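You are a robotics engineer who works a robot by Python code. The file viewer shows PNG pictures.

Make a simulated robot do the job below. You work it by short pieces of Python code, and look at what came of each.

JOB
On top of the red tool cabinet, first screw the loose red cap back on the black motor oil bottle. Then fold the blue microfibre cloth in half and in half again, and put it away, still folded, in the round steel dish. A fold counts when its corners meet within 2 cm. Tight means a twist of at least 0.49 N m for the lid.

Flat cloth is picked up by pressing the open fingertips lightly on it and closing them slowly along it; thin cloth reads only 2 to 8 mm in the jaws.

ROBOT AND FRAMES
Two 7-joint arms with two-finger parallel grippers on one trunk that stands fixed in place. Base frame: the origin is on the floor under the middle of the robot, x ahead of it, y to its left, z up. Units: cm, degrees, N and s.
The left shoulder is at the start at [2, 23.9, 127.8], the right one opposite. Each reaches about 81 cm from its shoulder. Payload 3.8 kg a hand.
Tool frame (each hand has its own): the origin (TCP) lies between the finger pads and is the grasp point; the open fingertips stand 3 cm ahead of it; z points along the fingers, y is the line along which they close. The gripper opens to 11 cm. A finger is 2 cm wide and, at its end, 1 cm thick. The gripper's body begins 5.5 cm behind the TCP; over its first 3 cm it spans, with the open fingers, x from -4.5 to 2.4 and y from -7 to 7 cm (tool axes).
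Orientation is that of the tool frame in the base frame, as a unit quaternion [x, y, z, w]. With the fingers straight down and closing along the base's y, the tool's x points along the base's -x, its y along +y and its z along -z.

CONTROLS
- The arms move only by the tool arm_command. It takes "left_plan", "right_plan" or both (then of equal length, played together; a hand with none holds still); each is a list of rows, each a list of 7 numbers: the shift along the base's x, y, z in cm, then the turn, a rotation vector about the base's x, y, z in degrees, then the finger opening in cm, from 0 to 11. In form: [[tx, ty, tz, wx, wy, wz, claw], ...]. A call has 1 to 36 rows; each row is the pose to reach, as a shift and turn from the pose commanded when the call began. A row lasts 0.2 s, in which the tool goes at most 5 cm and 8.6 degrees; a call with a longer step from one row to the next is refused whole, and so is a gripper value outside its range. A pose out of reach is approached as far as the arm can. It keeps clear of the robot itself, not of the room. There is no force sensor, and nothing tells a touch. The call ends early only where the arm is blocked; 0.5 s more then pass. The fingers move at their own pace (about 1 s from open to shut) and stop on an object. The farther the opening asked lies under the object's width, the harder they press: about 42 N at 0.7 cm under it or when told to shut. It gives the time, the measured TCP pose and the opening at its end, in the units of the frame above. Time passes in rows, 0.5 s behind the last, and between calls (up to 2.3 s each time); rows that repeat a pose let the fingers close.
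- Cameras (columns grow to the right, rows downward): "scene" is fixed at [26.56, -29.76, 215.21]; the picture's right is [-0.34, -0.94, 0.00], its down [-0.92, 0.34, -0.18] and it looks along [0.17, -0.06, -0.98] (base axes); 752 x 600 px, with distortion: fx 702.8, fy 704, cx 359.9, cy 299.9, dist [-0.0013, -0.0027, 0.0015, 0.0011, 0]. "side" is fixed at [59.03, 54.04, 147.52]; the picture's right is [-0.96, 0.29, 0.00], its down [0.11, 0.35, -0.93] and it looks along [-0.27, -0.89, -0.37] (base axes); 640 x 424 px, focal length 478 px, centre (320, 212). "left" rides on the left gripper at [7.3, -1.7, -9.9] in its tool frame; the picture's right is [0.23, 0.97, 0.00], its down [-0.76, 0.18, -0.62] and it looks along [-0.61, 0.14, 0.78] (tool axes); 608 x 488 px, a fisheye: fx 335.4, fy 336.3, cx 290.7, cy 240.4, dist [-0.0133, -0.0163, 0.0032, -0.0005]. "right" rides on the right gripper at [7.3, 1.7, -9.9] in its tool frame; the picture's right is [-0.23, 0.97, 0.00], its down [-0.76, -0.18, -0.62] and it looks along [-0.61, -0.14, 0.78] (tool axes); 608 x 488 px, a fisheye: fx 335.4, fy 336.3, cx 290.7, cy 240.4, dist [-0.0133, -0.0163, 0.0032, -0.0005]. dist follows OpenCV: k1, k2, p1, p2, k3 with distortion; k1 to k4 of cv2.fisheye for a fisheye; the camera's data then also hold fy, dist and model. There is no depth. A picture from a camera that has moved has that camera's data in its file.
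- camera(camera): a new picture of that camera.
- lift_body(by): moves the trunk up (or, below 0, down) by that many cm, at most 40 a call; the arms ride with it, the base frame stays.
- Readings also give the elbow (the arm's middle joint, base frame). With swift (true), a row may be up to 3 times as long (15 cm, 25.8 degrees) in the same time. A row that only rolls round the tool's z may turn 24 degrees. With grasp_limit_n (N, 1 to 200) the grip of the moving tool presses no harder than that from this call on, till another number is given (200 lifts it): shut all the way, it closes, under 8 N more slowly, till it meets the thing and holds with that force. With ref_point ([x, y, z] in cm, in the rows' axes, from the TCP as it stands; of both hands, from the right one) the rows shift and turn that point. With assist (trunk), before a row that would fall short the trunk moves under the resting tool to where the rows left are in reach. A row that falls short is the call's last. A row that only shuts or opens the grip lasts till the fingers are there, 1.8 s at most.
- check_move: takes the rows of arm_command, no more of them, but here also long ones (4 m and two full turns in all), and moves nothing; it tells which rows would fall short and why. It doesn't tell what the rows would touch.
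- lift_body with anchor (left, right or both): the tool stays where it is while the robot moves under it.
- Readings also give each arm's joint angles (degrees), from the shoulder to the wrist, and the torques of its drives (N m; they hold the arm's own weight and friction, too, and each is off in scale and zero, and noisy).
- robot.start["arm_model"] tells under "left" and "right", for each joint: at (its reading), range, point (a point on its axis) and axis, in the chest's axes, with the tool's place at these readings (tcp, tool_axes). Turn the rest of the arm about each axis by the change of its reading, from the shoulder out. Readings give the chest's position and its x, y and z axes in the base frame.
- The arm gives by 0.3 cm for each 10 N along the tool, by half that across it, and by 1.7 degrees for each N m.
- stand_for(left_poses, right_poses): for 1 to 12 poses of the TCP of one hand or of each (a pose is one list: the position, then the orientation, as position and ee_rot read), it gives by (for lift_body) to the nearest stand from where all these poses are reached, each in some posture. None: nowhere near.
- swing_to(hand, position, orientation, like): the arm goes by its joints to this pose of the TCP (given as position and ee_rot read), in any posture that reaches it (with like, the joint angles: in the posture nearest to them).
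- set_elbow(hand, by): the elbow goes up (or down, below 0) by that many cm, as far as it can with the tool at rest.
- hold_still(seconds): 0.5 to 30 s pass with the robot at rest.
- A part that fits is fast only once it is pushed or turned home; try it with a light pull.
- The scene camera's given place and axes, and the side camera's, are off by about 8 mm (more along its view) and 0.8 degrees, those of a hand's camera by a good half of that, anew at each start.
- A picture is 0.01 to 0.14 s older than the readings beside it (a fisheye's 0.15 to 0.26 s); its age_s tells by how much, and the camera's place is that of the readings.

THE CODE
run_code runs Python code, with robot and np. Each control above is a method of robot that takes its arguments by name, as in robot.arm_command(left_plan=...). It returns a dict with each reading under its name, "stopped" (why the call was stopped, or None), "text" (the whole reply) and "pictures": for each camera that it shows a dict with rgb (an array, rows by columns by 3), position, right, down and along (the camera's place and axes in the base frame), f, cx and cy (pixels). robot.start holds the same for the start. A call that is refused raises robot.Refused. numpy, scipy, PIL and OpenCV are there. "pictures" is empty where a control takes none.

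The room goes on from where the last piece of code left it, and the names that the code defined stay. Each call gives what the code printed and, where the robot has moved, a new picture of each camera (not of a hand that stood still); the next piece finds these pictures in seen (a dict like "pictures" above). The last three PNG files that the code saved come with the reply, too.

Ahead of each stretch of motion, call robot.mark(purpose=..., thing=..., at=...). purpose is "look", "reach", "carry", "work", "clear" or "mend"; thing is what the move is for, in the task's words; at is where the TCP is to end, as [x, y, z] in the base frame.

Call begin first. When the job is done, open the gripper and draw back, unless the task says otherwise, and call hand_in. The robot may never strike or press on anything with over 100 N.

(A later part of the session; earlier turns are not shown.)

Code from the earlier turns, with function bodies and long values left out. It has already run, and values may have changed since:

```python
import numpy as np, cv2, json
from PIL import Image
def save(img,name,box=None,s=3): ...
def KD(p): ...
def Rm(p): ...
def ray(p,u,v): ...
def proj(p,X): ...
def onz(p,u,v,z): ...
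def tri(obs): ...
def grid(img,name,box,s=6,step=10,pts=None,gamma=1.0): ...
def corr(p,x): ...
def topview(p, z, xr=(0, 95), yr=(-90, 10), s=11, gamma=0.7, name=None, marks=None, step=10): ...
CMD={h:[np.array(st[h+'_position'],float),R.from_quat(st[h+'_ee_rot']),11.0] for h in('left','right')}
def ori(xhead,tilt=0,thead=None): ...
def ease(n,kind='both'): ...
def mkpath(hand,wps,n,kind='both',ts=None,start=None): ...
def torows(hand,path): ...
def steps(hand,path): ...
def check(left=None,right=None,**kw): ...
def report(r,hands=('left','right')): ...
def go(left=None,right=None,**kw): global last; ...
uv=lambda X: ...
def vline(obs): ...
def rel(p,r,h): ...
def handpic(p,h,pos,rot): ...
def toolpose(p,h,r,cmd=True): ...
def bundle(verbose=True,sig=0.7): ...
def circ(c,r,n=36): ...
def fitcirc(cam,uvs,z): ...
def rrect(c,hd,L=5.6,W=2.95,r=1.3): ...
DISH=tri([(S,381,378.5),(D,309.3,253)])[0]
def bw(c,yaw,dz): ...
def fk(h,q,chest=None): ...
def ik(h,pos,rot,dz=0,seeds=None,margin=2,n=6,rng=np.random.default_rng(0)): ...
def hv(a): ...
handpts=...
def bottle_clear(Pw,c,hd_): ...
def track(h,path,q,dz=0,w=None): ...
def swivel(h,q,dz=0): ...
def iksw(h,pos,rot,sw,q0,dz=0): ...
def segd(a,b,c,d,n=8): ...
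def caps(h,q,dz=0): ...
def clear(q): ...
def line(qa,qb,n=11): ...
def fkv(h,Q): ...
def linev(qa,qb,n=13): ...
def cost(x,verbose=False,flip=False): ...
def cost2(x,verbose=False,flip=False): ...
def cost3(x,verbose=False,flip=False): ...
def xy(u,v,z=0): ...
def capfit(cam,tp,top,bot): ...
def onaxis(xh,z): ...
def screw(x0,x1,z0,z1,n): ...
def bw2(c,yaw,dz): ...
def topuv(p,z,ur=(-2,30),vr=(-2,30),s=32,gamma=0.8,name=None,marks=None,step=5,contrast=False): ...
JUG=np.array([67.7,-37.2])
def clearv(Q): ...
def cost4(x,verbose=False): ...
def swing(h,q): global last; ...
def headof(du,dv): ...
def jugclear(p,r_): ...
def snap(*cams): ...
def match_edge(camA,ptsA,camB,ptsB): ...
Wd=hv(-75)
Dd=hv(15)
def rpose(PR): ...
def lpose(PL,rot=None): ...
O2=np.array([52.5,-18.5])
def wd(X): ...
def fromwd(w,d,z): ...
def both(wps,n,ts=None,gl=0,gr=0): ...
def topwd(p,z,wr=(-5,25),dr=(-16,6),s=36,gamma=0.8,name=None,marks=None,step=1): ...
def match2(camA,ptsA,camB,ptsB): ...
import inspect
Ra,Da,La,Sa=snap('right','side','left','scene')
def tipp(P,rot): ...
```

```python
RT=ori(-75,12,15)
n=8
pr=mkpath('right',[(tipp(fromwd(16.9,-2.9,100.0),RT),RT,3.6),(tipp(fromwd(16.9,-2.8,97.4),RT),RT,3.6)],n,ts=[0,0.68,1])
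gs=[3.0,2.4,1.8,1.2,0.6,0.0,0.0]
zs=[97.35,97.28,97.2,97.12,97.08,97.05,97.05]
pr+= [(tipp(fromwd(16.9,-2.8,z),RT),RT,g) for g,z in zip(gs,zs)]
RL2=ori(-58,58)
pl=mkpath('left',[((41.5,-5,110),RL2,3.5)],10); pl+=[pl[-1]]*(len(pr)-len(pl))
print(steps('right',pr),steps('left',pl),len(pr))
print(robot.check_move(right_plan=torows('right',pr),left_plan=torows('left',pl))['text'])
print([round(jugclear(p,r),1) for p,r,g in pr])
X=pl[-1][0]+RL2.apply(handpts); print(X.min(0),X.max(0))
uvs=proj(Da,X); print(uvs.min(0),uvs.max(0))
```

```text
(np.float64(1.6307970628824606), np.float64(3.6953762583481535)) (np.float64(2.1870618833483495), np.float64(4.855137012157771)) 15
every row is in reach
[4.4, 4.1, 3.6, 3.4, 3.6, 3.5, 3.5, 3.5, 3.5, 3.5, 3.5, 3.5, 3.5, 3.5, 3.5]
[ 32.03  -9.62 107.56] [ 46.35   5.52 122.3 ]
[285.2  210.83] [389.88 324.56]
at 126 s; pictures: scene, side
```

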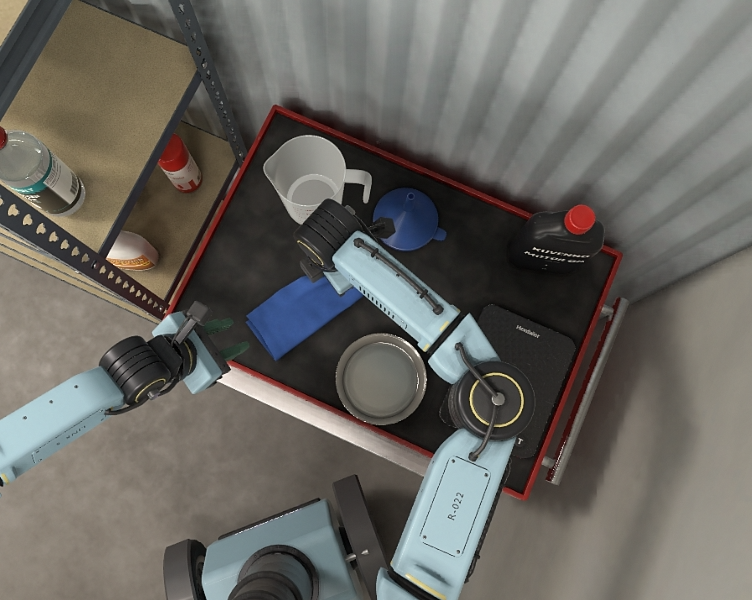

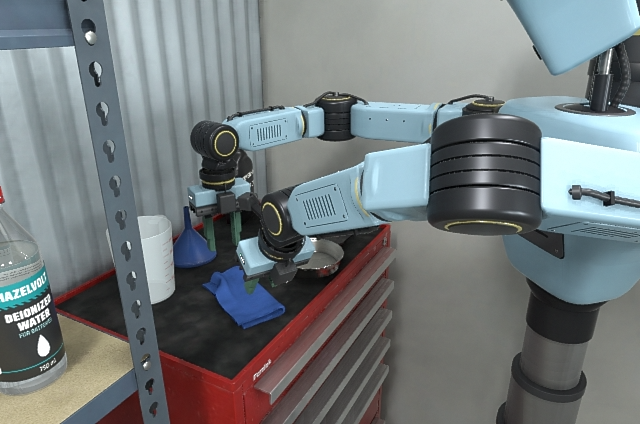

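```python
for P,rot in [((37,-2,106),ori(-55,55)),((35,-3,106),ori(-50,55)),((34,-4,107),ori(-45,55)),((36,0,104),ori(-50,60))]:
    pl=mkpath('left',[(P,rot,3.5)],11)
    X=np.array(P)+rot.apply(handpts); uvs=proj(Da,X)
    wr=np.array(P)-22*rot.apply([0,0,1])
    print(P,steps('left',pl),uvs.min(0),uvs.max(0),proj(Da,wr[None]),robot.check_move(left_plan=torows('left',pl))['text'][:60])
print(proj(Da,np.array([[DISH[0],DISH[1],97]])))
```

```text
(37, -2, 106) (np.float64(2.799871505450198), np.float64(4.462243537108758)) [320.83 238.48] [424.93 352.87] [[481.34 285.51]] every row is in reach
(35, -3, 106) (np.float64(2.8867337267797453), np.float64(5.048057519622475)) [332.43 233.21] [433.22 344.11] [[494.84 273.63]] every row is in reach
(34, -4, 107) (np.float64(2.882758770492098), np.float64(5.682607915101425)) [337.76 222.95] [436.61 331.03] [[500.52 256.61]] every row is in reach
(36, 0, 104) (np.float64(3.188346439396368), np.float64(5.5697099195797035)) [331.88 257.88] [436.95 374.4 ] [[507.95 315.92]] every row is in reach
[[309.48 263.95]]
at 126 s; pictures: scene, side
```

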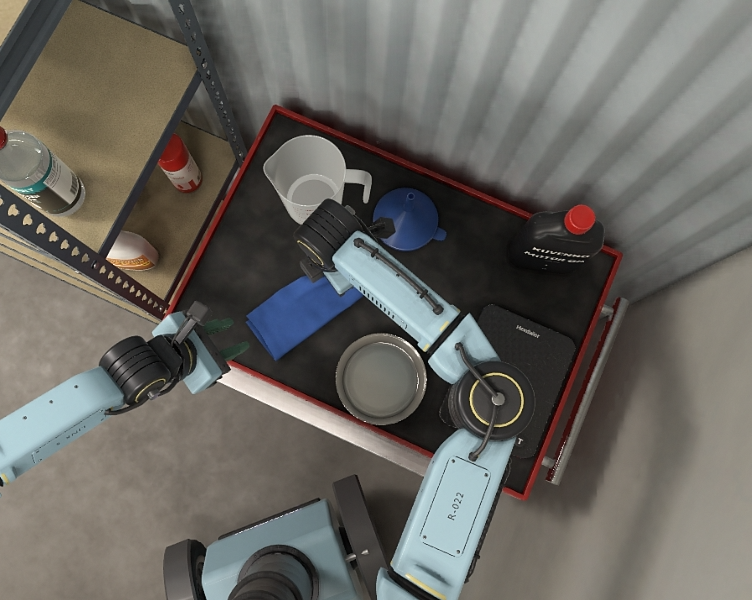

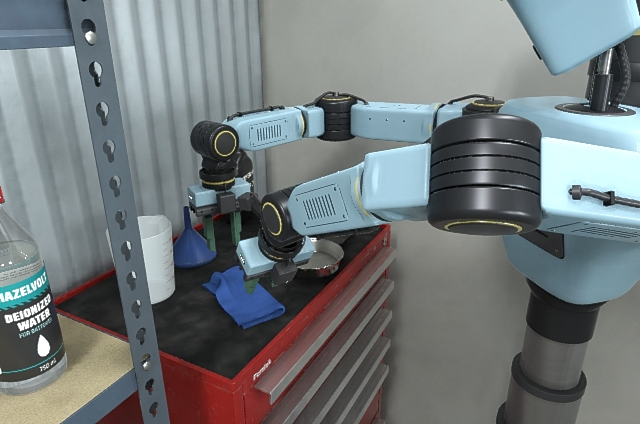

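```python
RL2=ori(-52,56)
pl=mkpath('left',[((35,-2,106),RL2,3.5)],11); pl+=[pl[-1]]*(len(pr)-len(pl))
robot.mark(purpose='mend',thing='blue microfibre cloth (corner propped on a pleat)',at=[float(x) for x in pr[-1][0]])
r=go(left=pl,right=pr)
Ra,Da,La,Sa=snap('right','side','left','scene')
grid(Ra['rgb'],'r.png',(150,60,450,300),4,20,gamma=0.8)
grid(Da['rgb'],'d.png',(190,240,300,340),9,10,gamma=0.8)
Image.fromarray(np.ascontiguousarray(La['rgb'])).resize((1216,976),Image.BICUBIC).save('l.png')
```

```text
left pos [34.99, -2.0, 106.08] err [-0.01  0.    0.08] roterr [ 0.19 -0.13 -0.02] gap 3.44 
   q [121.6, 3.1, -146.8, 135.3, -10.4, -52.0, -37.8] tq [11.71, 1.46, 3.42, -0.27, -0.4, -0.58, -0.03] elbow [30.65, 23.88, 142.67]
right pos [53.53, -35.65, 99.96] err [-0.04  0.06 -0.02] roterr [ 0.23 -0.09  0.06] gap 0.42 
   q [80.6, 54.7, -92.4, 83.5, 82.5, -67.6, -74.8] tq [12.96, 1.54, 6.33, 0.25, -0.07, 0.04, -0.09] elbow [22.71, -48.68, 124.21]
t 134.8 chest [-0.02, 0.01, 127.94] stopped None
at 135 s; pictures: scene, right, left, side, r.png, d.png, l.png
```

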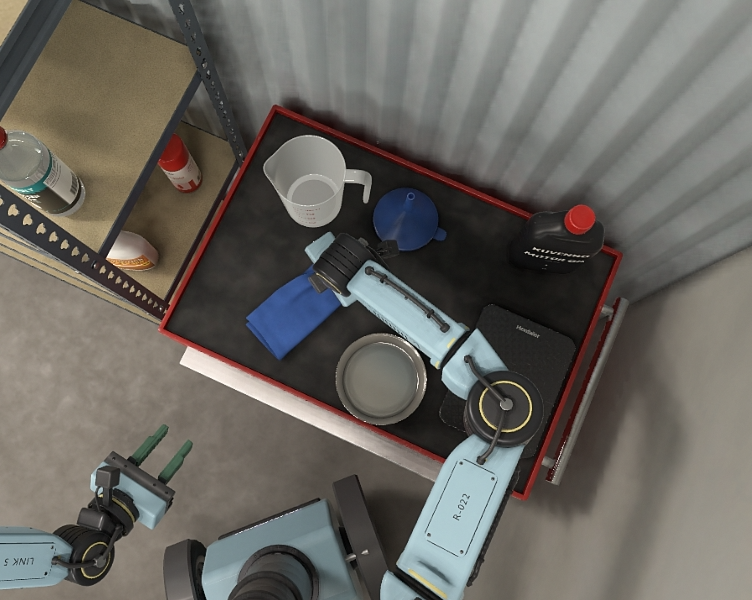

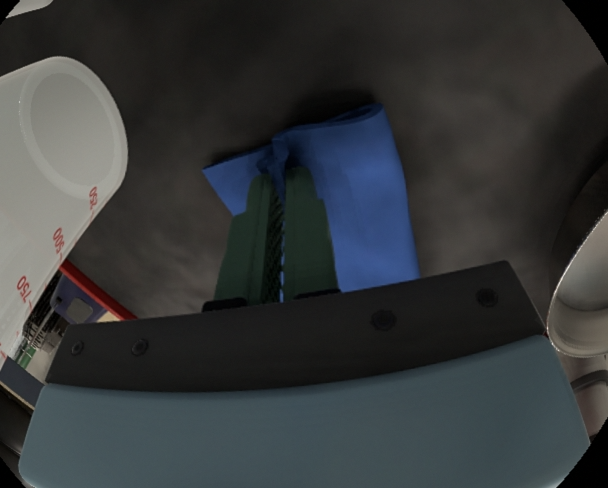

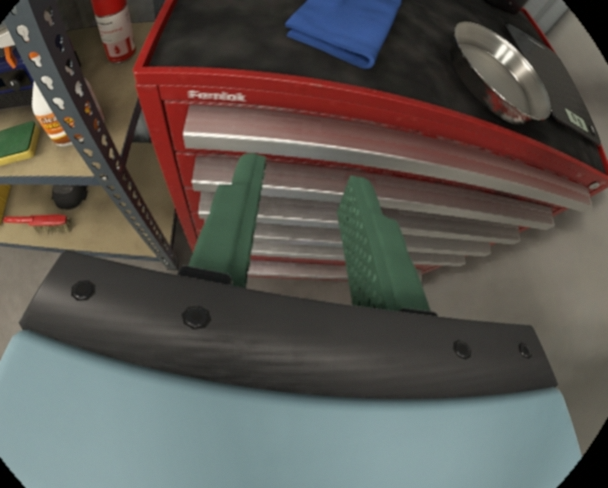

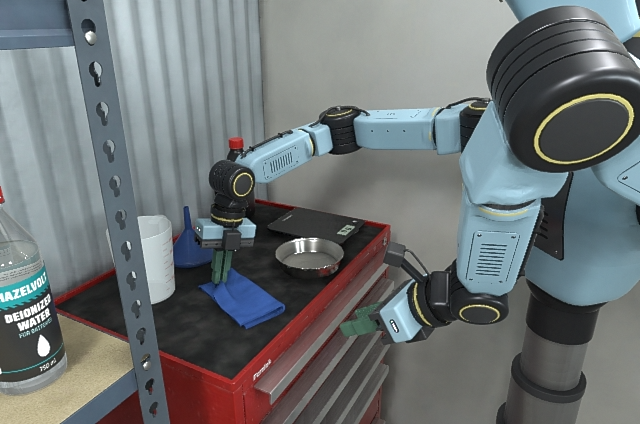

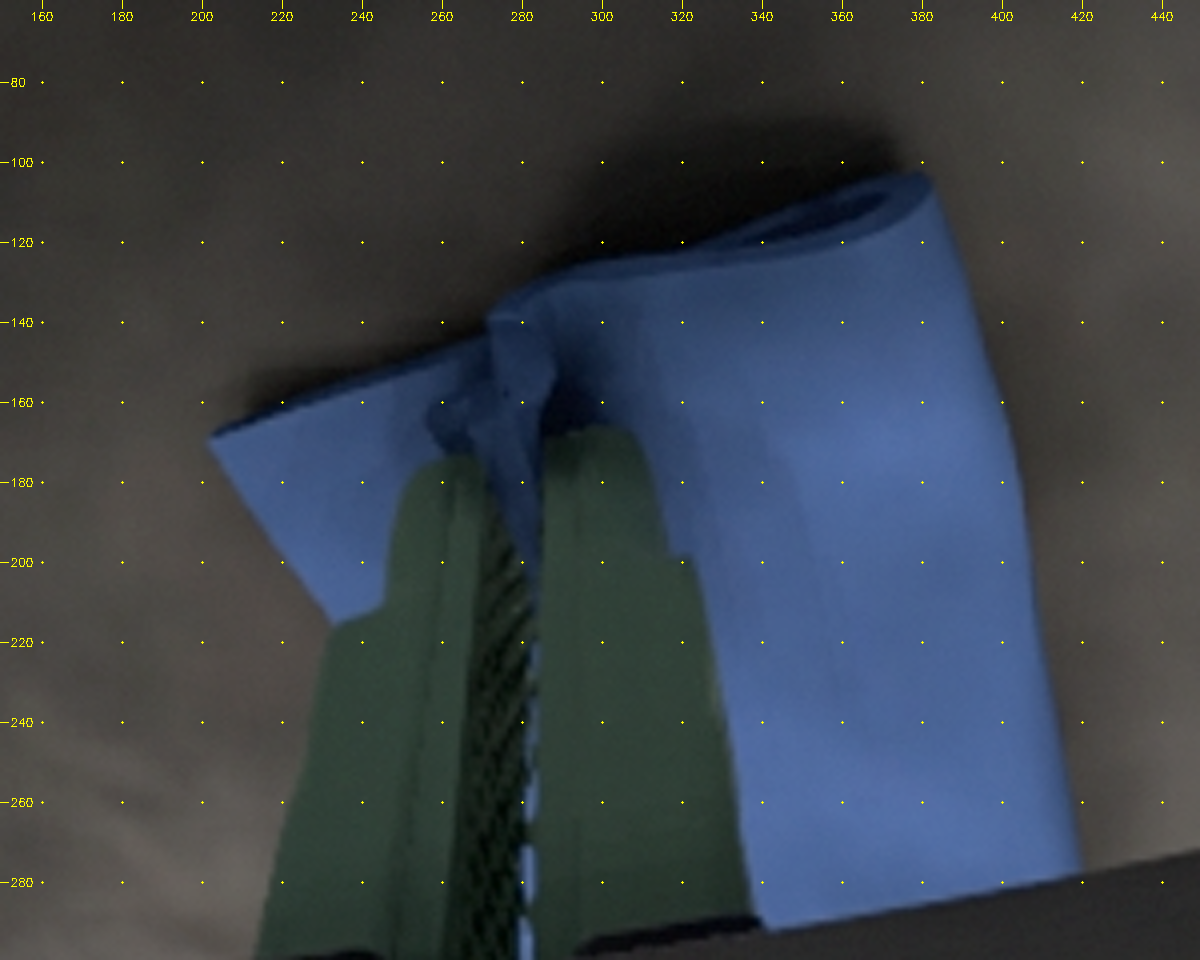

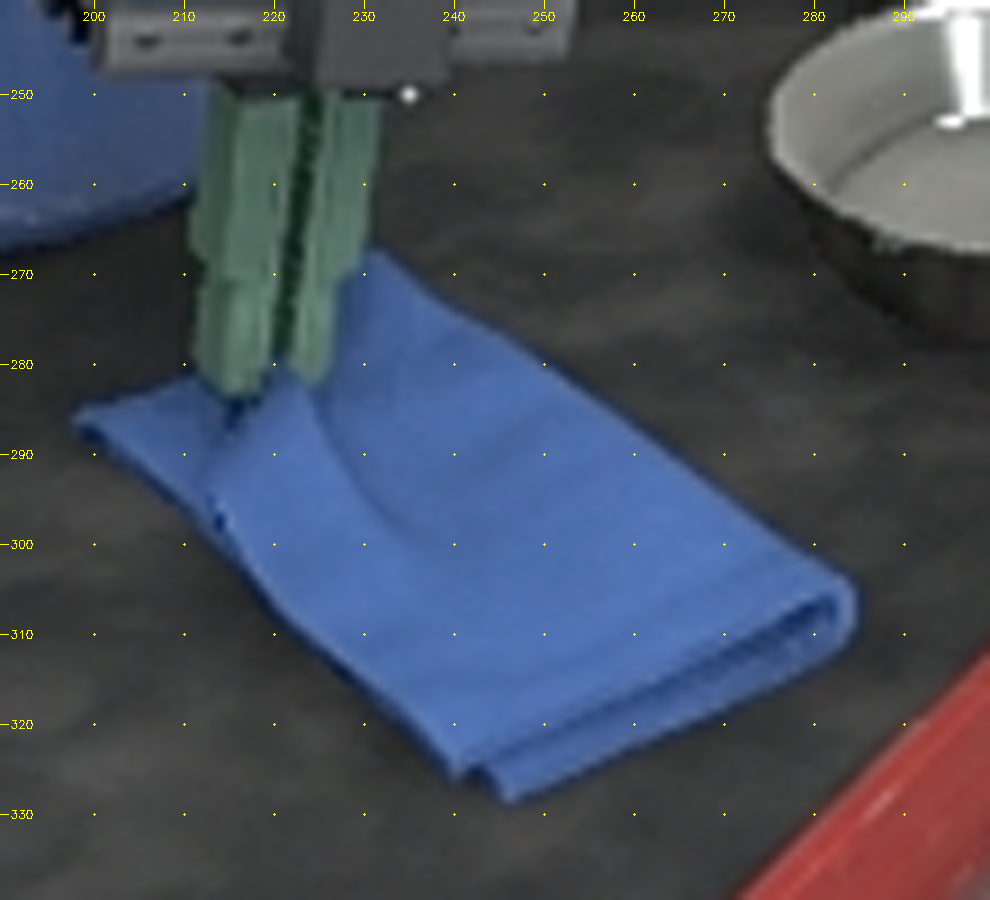

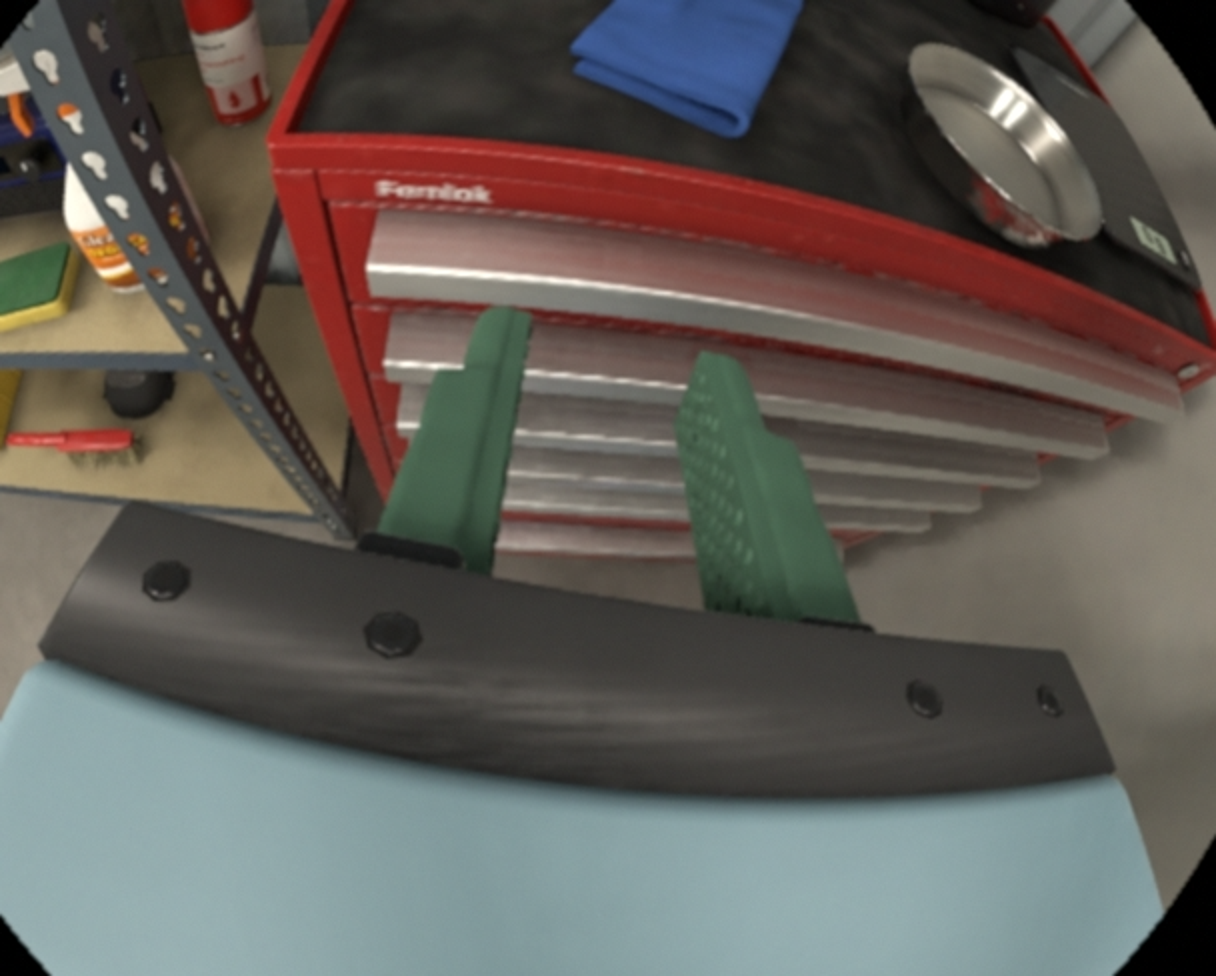

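```python
for nm,a,b in [('lower',(202,168.5),(197.7,286.3))]:
    X=tri([(Ra,*a),(Da,*b)]); print(nm,X,wd(X[0]))
print('crease end',wd(onz(Ra,383,107,96.9)),'crease mid',wd(onz(Ra,419,275,96.9)))
print('top corner',wd(onz(Ra,257,163,96.7)))
topwd(Ra,96.6,(10,23),(-12,3),60,name='t.png');
topwd(Sa,96.6,(-4,22),(-14,4),40,name='t2.png');
```

```text
lower (array([ 58.36, -35.71,  96.45]), [0.03, 0.03]) [18.13  1.2  96.45]
crease end [20.04 -7.43 96.9 ] crease mid [11.1  -8.75 96.9 ]
top corner [18.12 -1.8  96.7 ]
at 135 s; pictures: t.png, t2.png
```

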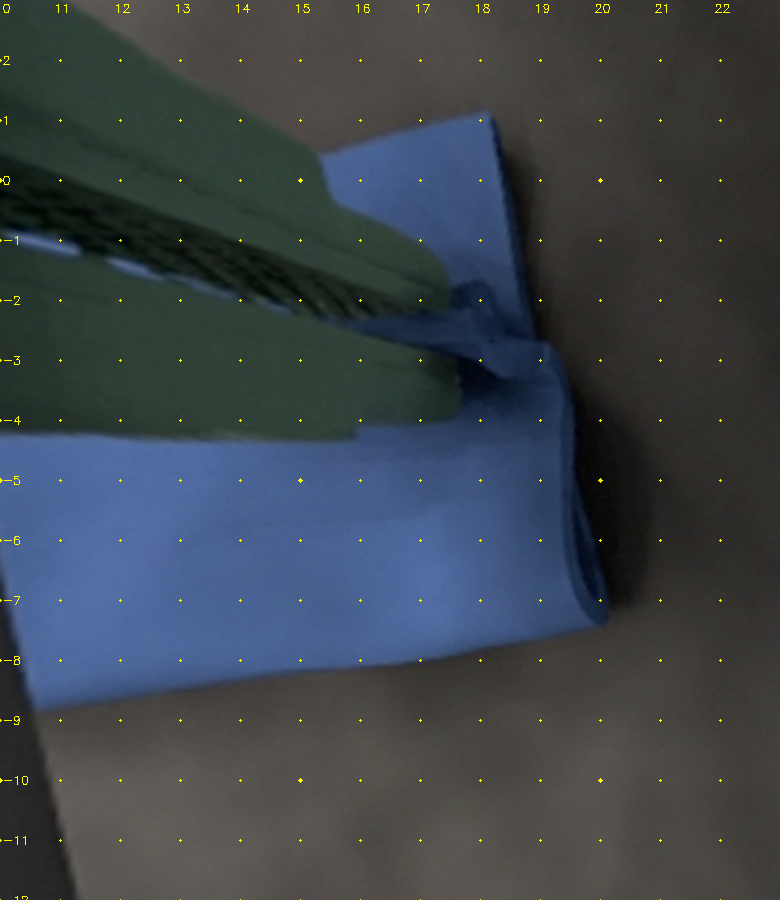

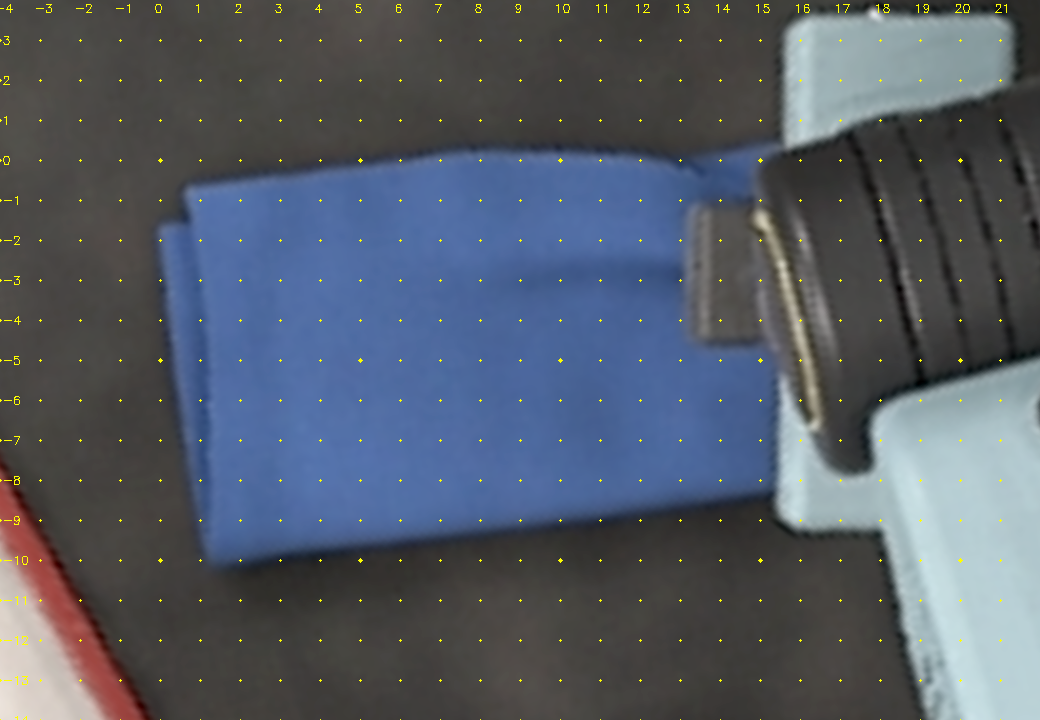

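```python
P0=fromwd(16.85,-3.1,99.3)
yv=RT.apply([0,1,0]); sgn=np.sign(yv@Dd); out=yv*sgn
pr=mkpath('right',[(tipp(P0,RT),RT,0.0)],3)
for g in (1.6,3.0,3.8):
    pr.append((tipp(P0+out*(g-0.42)/2*0.9,RT),RT,g))
pe=pr[-1]
pr+=mkpath('right',[(tipp(fromwd(16.3,-3.0,103.5),RT),RT,3.8)],3,start=pe)
print(steps('right',pr),[round(jugclear(p,r),1) for p,r,g in pr])
robot.mark(purpose='mend',thing='blue microfibre cloth (let the corner fall flat)',at=[float(x) for x in pr[-1][0]])
r=go(right=pr)
Ra,Da,La,Sa=snap('right','side','left','scene')
grid(Ra['rgb'],'r.png',(150,40,450,300),4,20,gamma=0.8)
grid(Da['rgb'],'d.png',(190,240,300,340),9,10,gamma=0.8)
topwd(Ra,96.6,(6,23),(-12,4),60,name='t.png');
```

```text
(np.float64(2.247156812307693), np.float64(0.0)) [3.6, 3.8, 3.8, 3.3, 2.7, 2.4, 2.8, 3.9, 4.5]
right pos [53.3, -35.32, 106.59] err [ 0.08 -0.14  0.16] roterr [ 0.07 -0.11  0.04] gap 3.83 
   q [85.9, 56.1, -89.0, 86.9, 84.5, -75.9, -73.7] tq [13.92, 0.65, 7.25, -0.03, -0.03, -0.03, -0.14] elbow [22.37, -48.98, 126.38]
t 137.0 chest [-0.01, 0.01, 127.94] stopped None
at 137 s; pictures: scene, right, side, r.png, d.png, t.png
```

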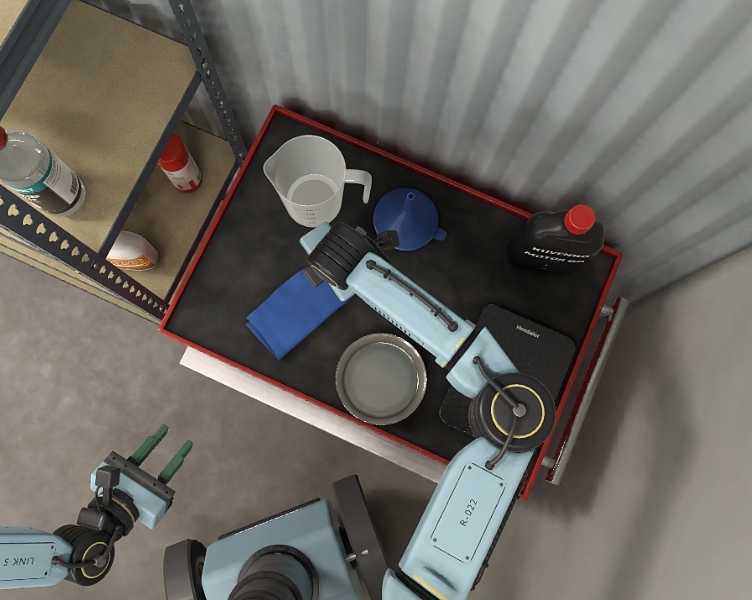

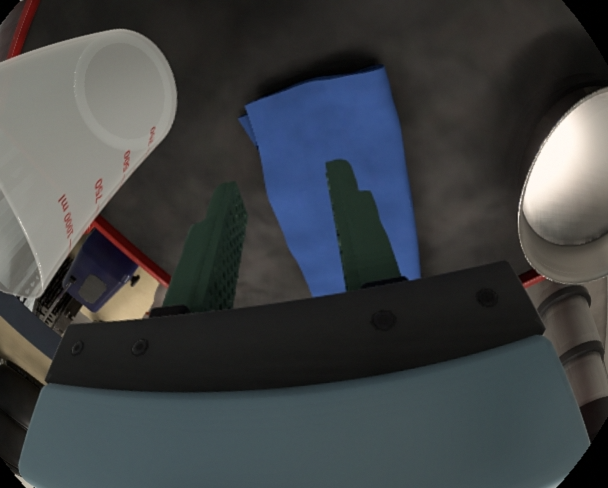

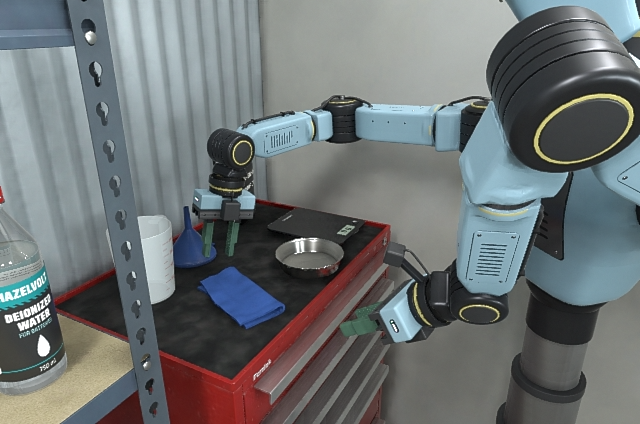

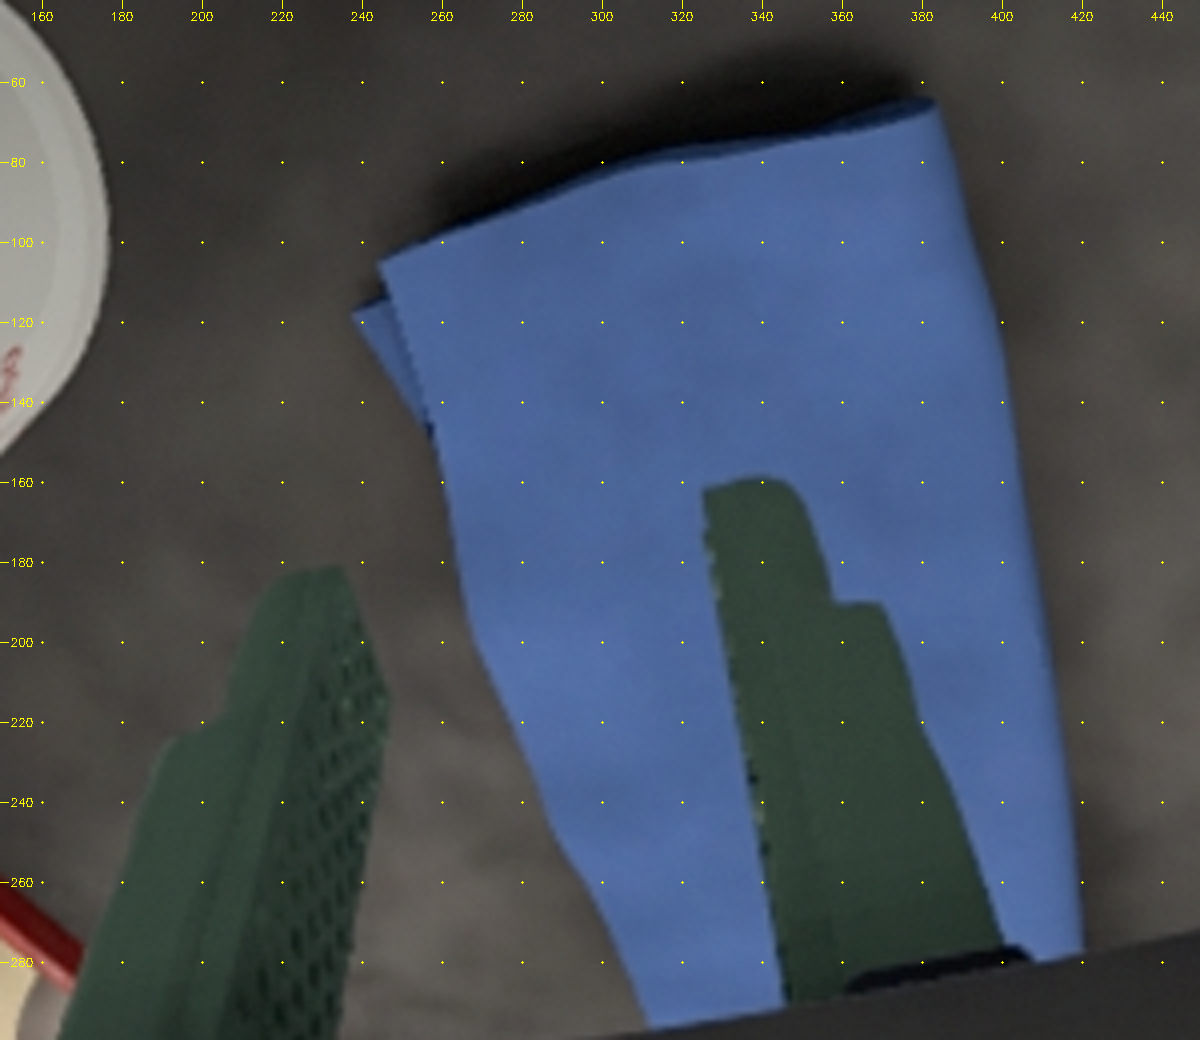

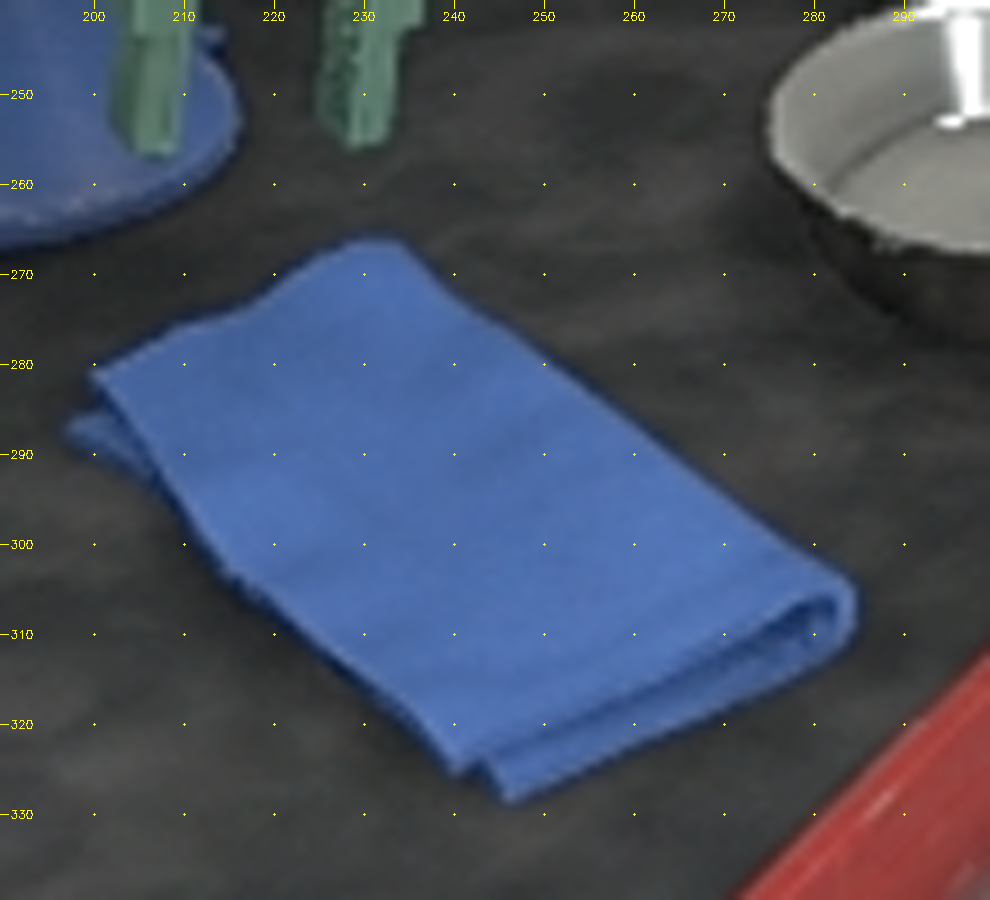

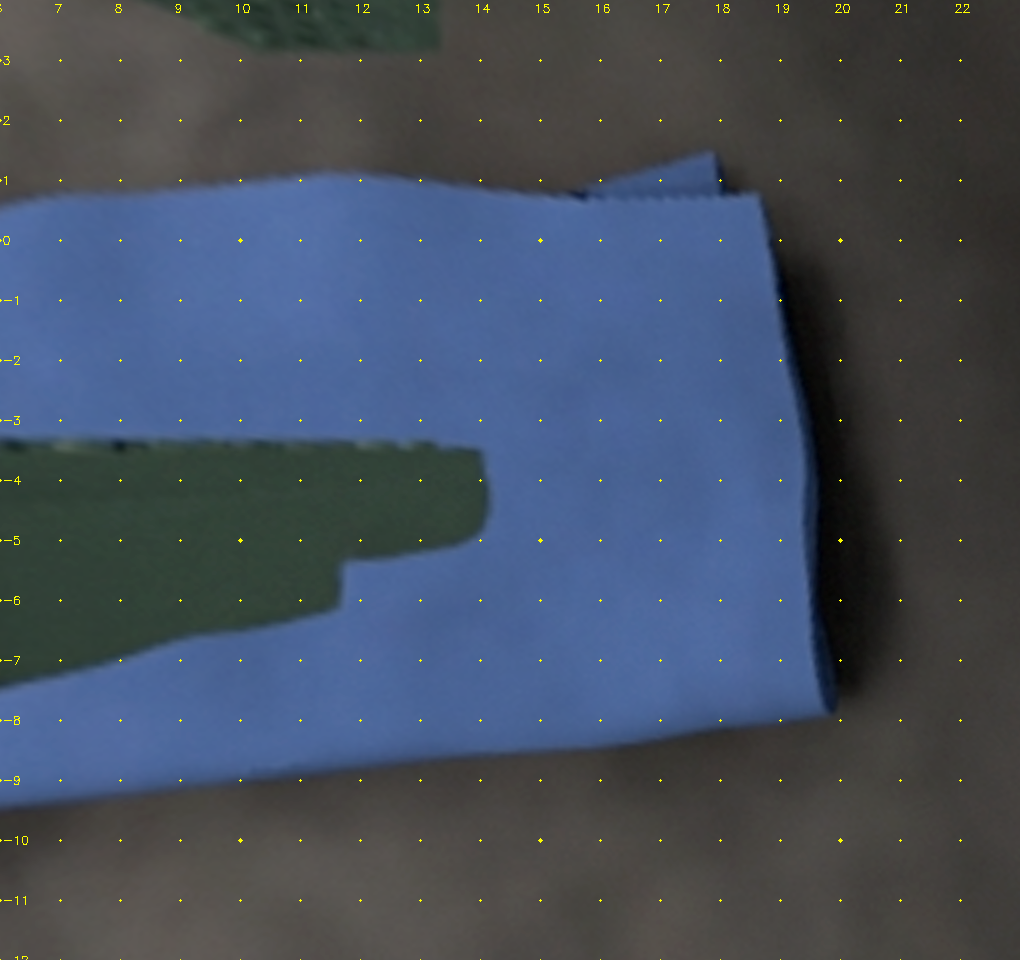

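```python
for nm,a,b in [('A lower right',(237.3,117.3),(196.7,287)),('B top right',(244,104.5),(199.7,281.3))]:
    X=tri([(Ra,*a),(Da,*b)]); print(nm,X,wd(X[0]))
topwd(Sa,96.5,(-3,16),(-13,4),50,name='t2.png');
grid(La['rgb'],'l.png',(270,0,420,85),8,10,gamma=0.8)
grid(Sa['rgb'],'s.png',(235,265,350,370),9,10,gamma=0.8)
```

```text
A lower right (array([ 58.59, -35.4 ,  96.51]), [0.0, 0.0]) [17.9   1.51 96.51]
B top right (array([ 57.88, -36.53,  97.11]), [0.02, 0.02]) [18.81  0.53 97.11]
at 137 s; pictures: t2.png, l.png, s.png
```

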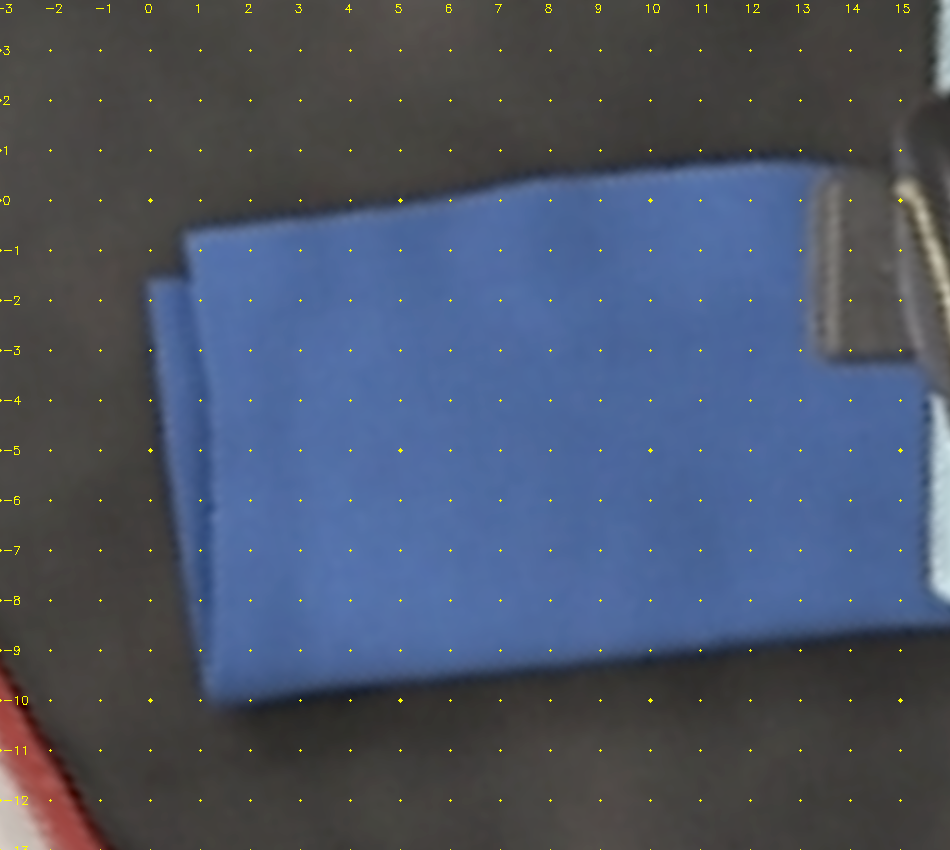

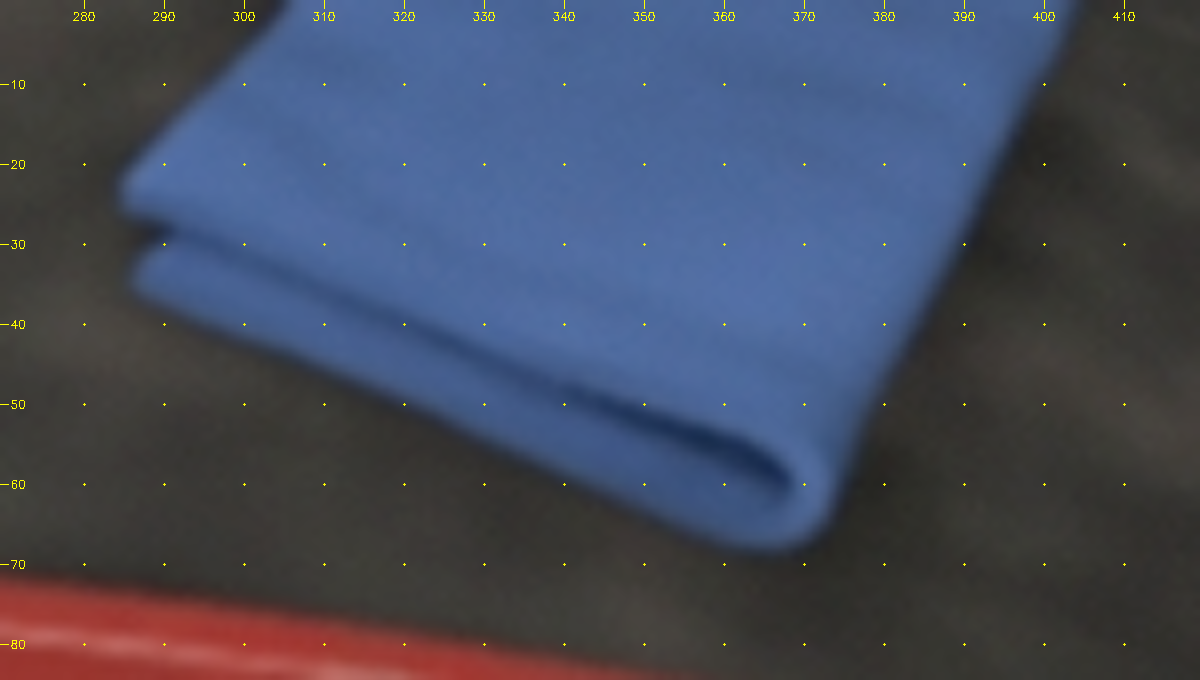

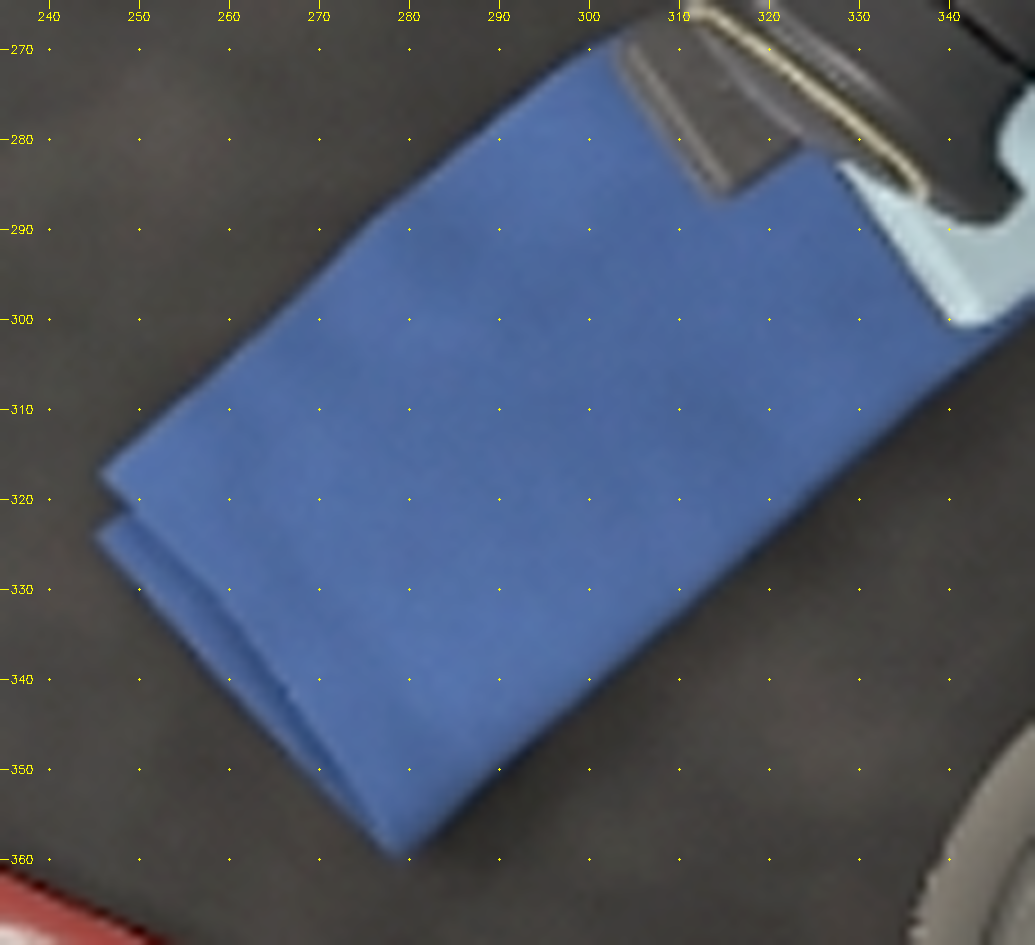

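```python
O2_old,Wd_old,Dd_old=O2.copy(),Wd.copy(),Dd.copy()
Wd=hv(-68.3); Dd=hv(21.7)
print('A',wd(np.array([58.59,-35.4,96.51])),'B',wd(np.array([57.88,-36.53,97.11])),'jug',wd(np.r_[JUG[:2],100]),'dish',wd(np.r_[DISH[:2],100]))
print('handle',[wd(onz(Sa,u,v,z)) for u,v,z in[(370,176,108),(366,202,101),(350,176,108.5)]])
RF=ori(-158.3)
p1=mkpath('right',[(rpose(fromwd(9,-4.6,103.0)),None,3.6),(rpose(fromwd(2.95,-5.0,99.0)),RF,3.6)],14)
p1=[(p,r_,g) for (p,_,g),(_,r_,_) in zip(mkpath('right',[(rpose(fromwd(8,-4.6,102.5)),None,3.6),(rpose(fromwd(2.95,-5.0,99.0)),None,3.6)],14),mkpath('right',[(None,RF,None)],14))]
print(steps('right',p1),[round(jugclear(p,r_),1) for p,r_,g in p1])
allp=p1+[(rpose(fromwd(w,-5,z)),RF,3.6) for w,z in[(2.95,96.5),(4.3,96.5),(5,100),(9,102.5),(13.3,99),(16.4,99),(17,104)]]
print(robot.check_move(right_plan=torows('right',allp))['text'])
topwd(Sa,96.5,(-3,16),(-13,4),50,name='t2.png');
```

```text
A [17.95 -0.59 96.51] B [18.74 -1.67 97.11] jug [ 22.99   7.21 100.  ] dish [ 10.56 -24.24 100.  ]
handle [array([ 30.53,   0.73, 108.  ]), array([ 28.78,  -0.4 , 101.  ]), array([ 28.  ,   2.75, 108.5 ])]
(np.float64(1.6415081638691722), np.float64(10.350865389588945)) [4.6, 4.7, 5.0, 5.3, 5.9, 6.7, 7.9, 8.7, 9.4, 10.1, 10.7, 11.2, 11.5, 11.7]
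every row is in reach
at 137 s; pictures: scene, side, t2.png
```

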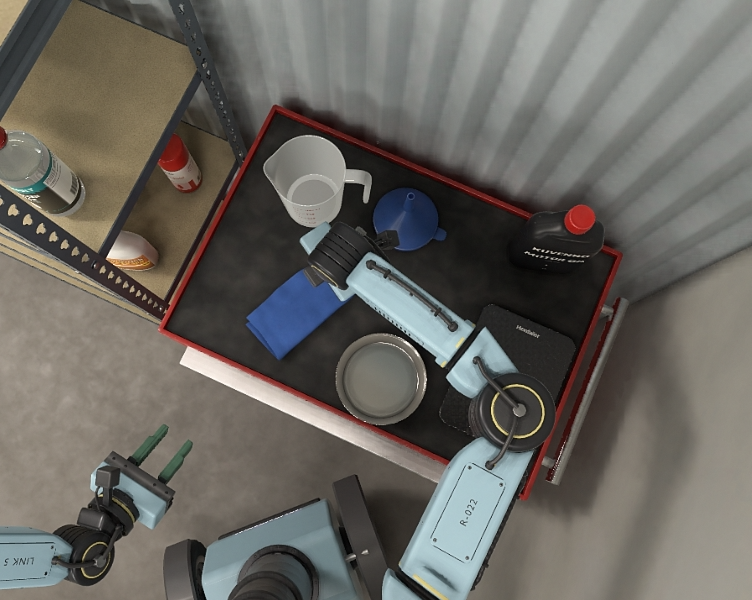

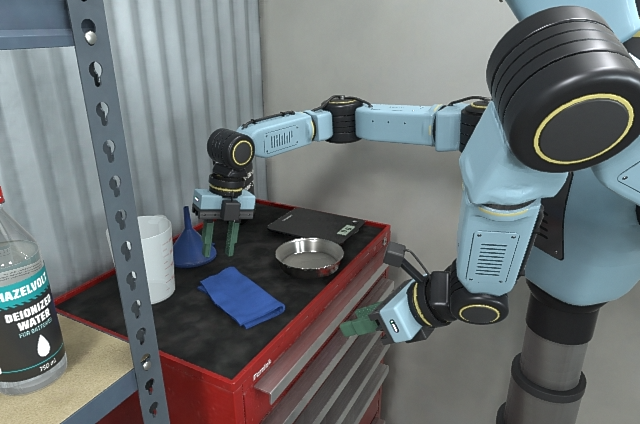

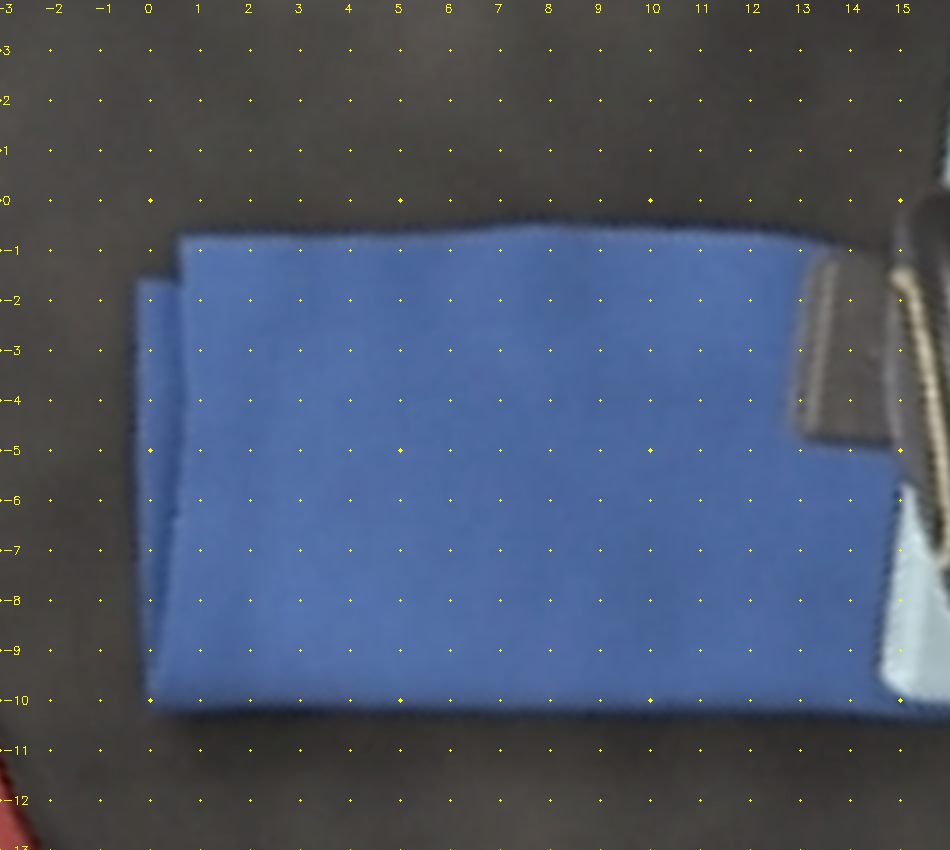

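```python
n=17
p1=[(p,r_,g) for (p,_,g),(_,r_,_) in zip(mkpath('right',[(rpose(fromwd(8,-4.6,102.5)),None,3.6),(rpose(fromwd(2.95,-5.0,99.0)),None,3.6)],n),mkpath('right',[(None,RF,None)],n))]
print(steps('right',p1))
robot.mark(purpose='reach',thing='blue microfibre cloth (left end of the strip)',at=[float(x) for x in rpose(fromwd(2.95,-5.0,96.45))])
r=go(right=p1)
Ra,Da,La,Sa=snap('right','side','left','scene')
topwd(Ra,96.6,(-3,21),(-13,4),45,name='t.png');
grid(La['rgb'],'l.png',(270,0,420,85),8,10,gamma=0.8)
```

```text
(np.float64(1.3476580840368768), np.float64(8.626348859397636))
right pos [48.81, -23.2, 102.03] err [-0.14 -0.11  0.03] roterr [ 0.02 -0.11 -0.02] gap 3.65 
   q [82.2, 43.0, -90.5, 92.2, 83.9, -84.2, 27.8] tq [14.29, 0.23, 7.01, 0.1, 0.04, -0.26, -0.08] elbow [27.27, -43.79, 124.21]
t 140.6 chest [-0.12, 0.04, 127.77] stopped None
at 141 s; pictures: scene, right, side, t.png, l.png
```

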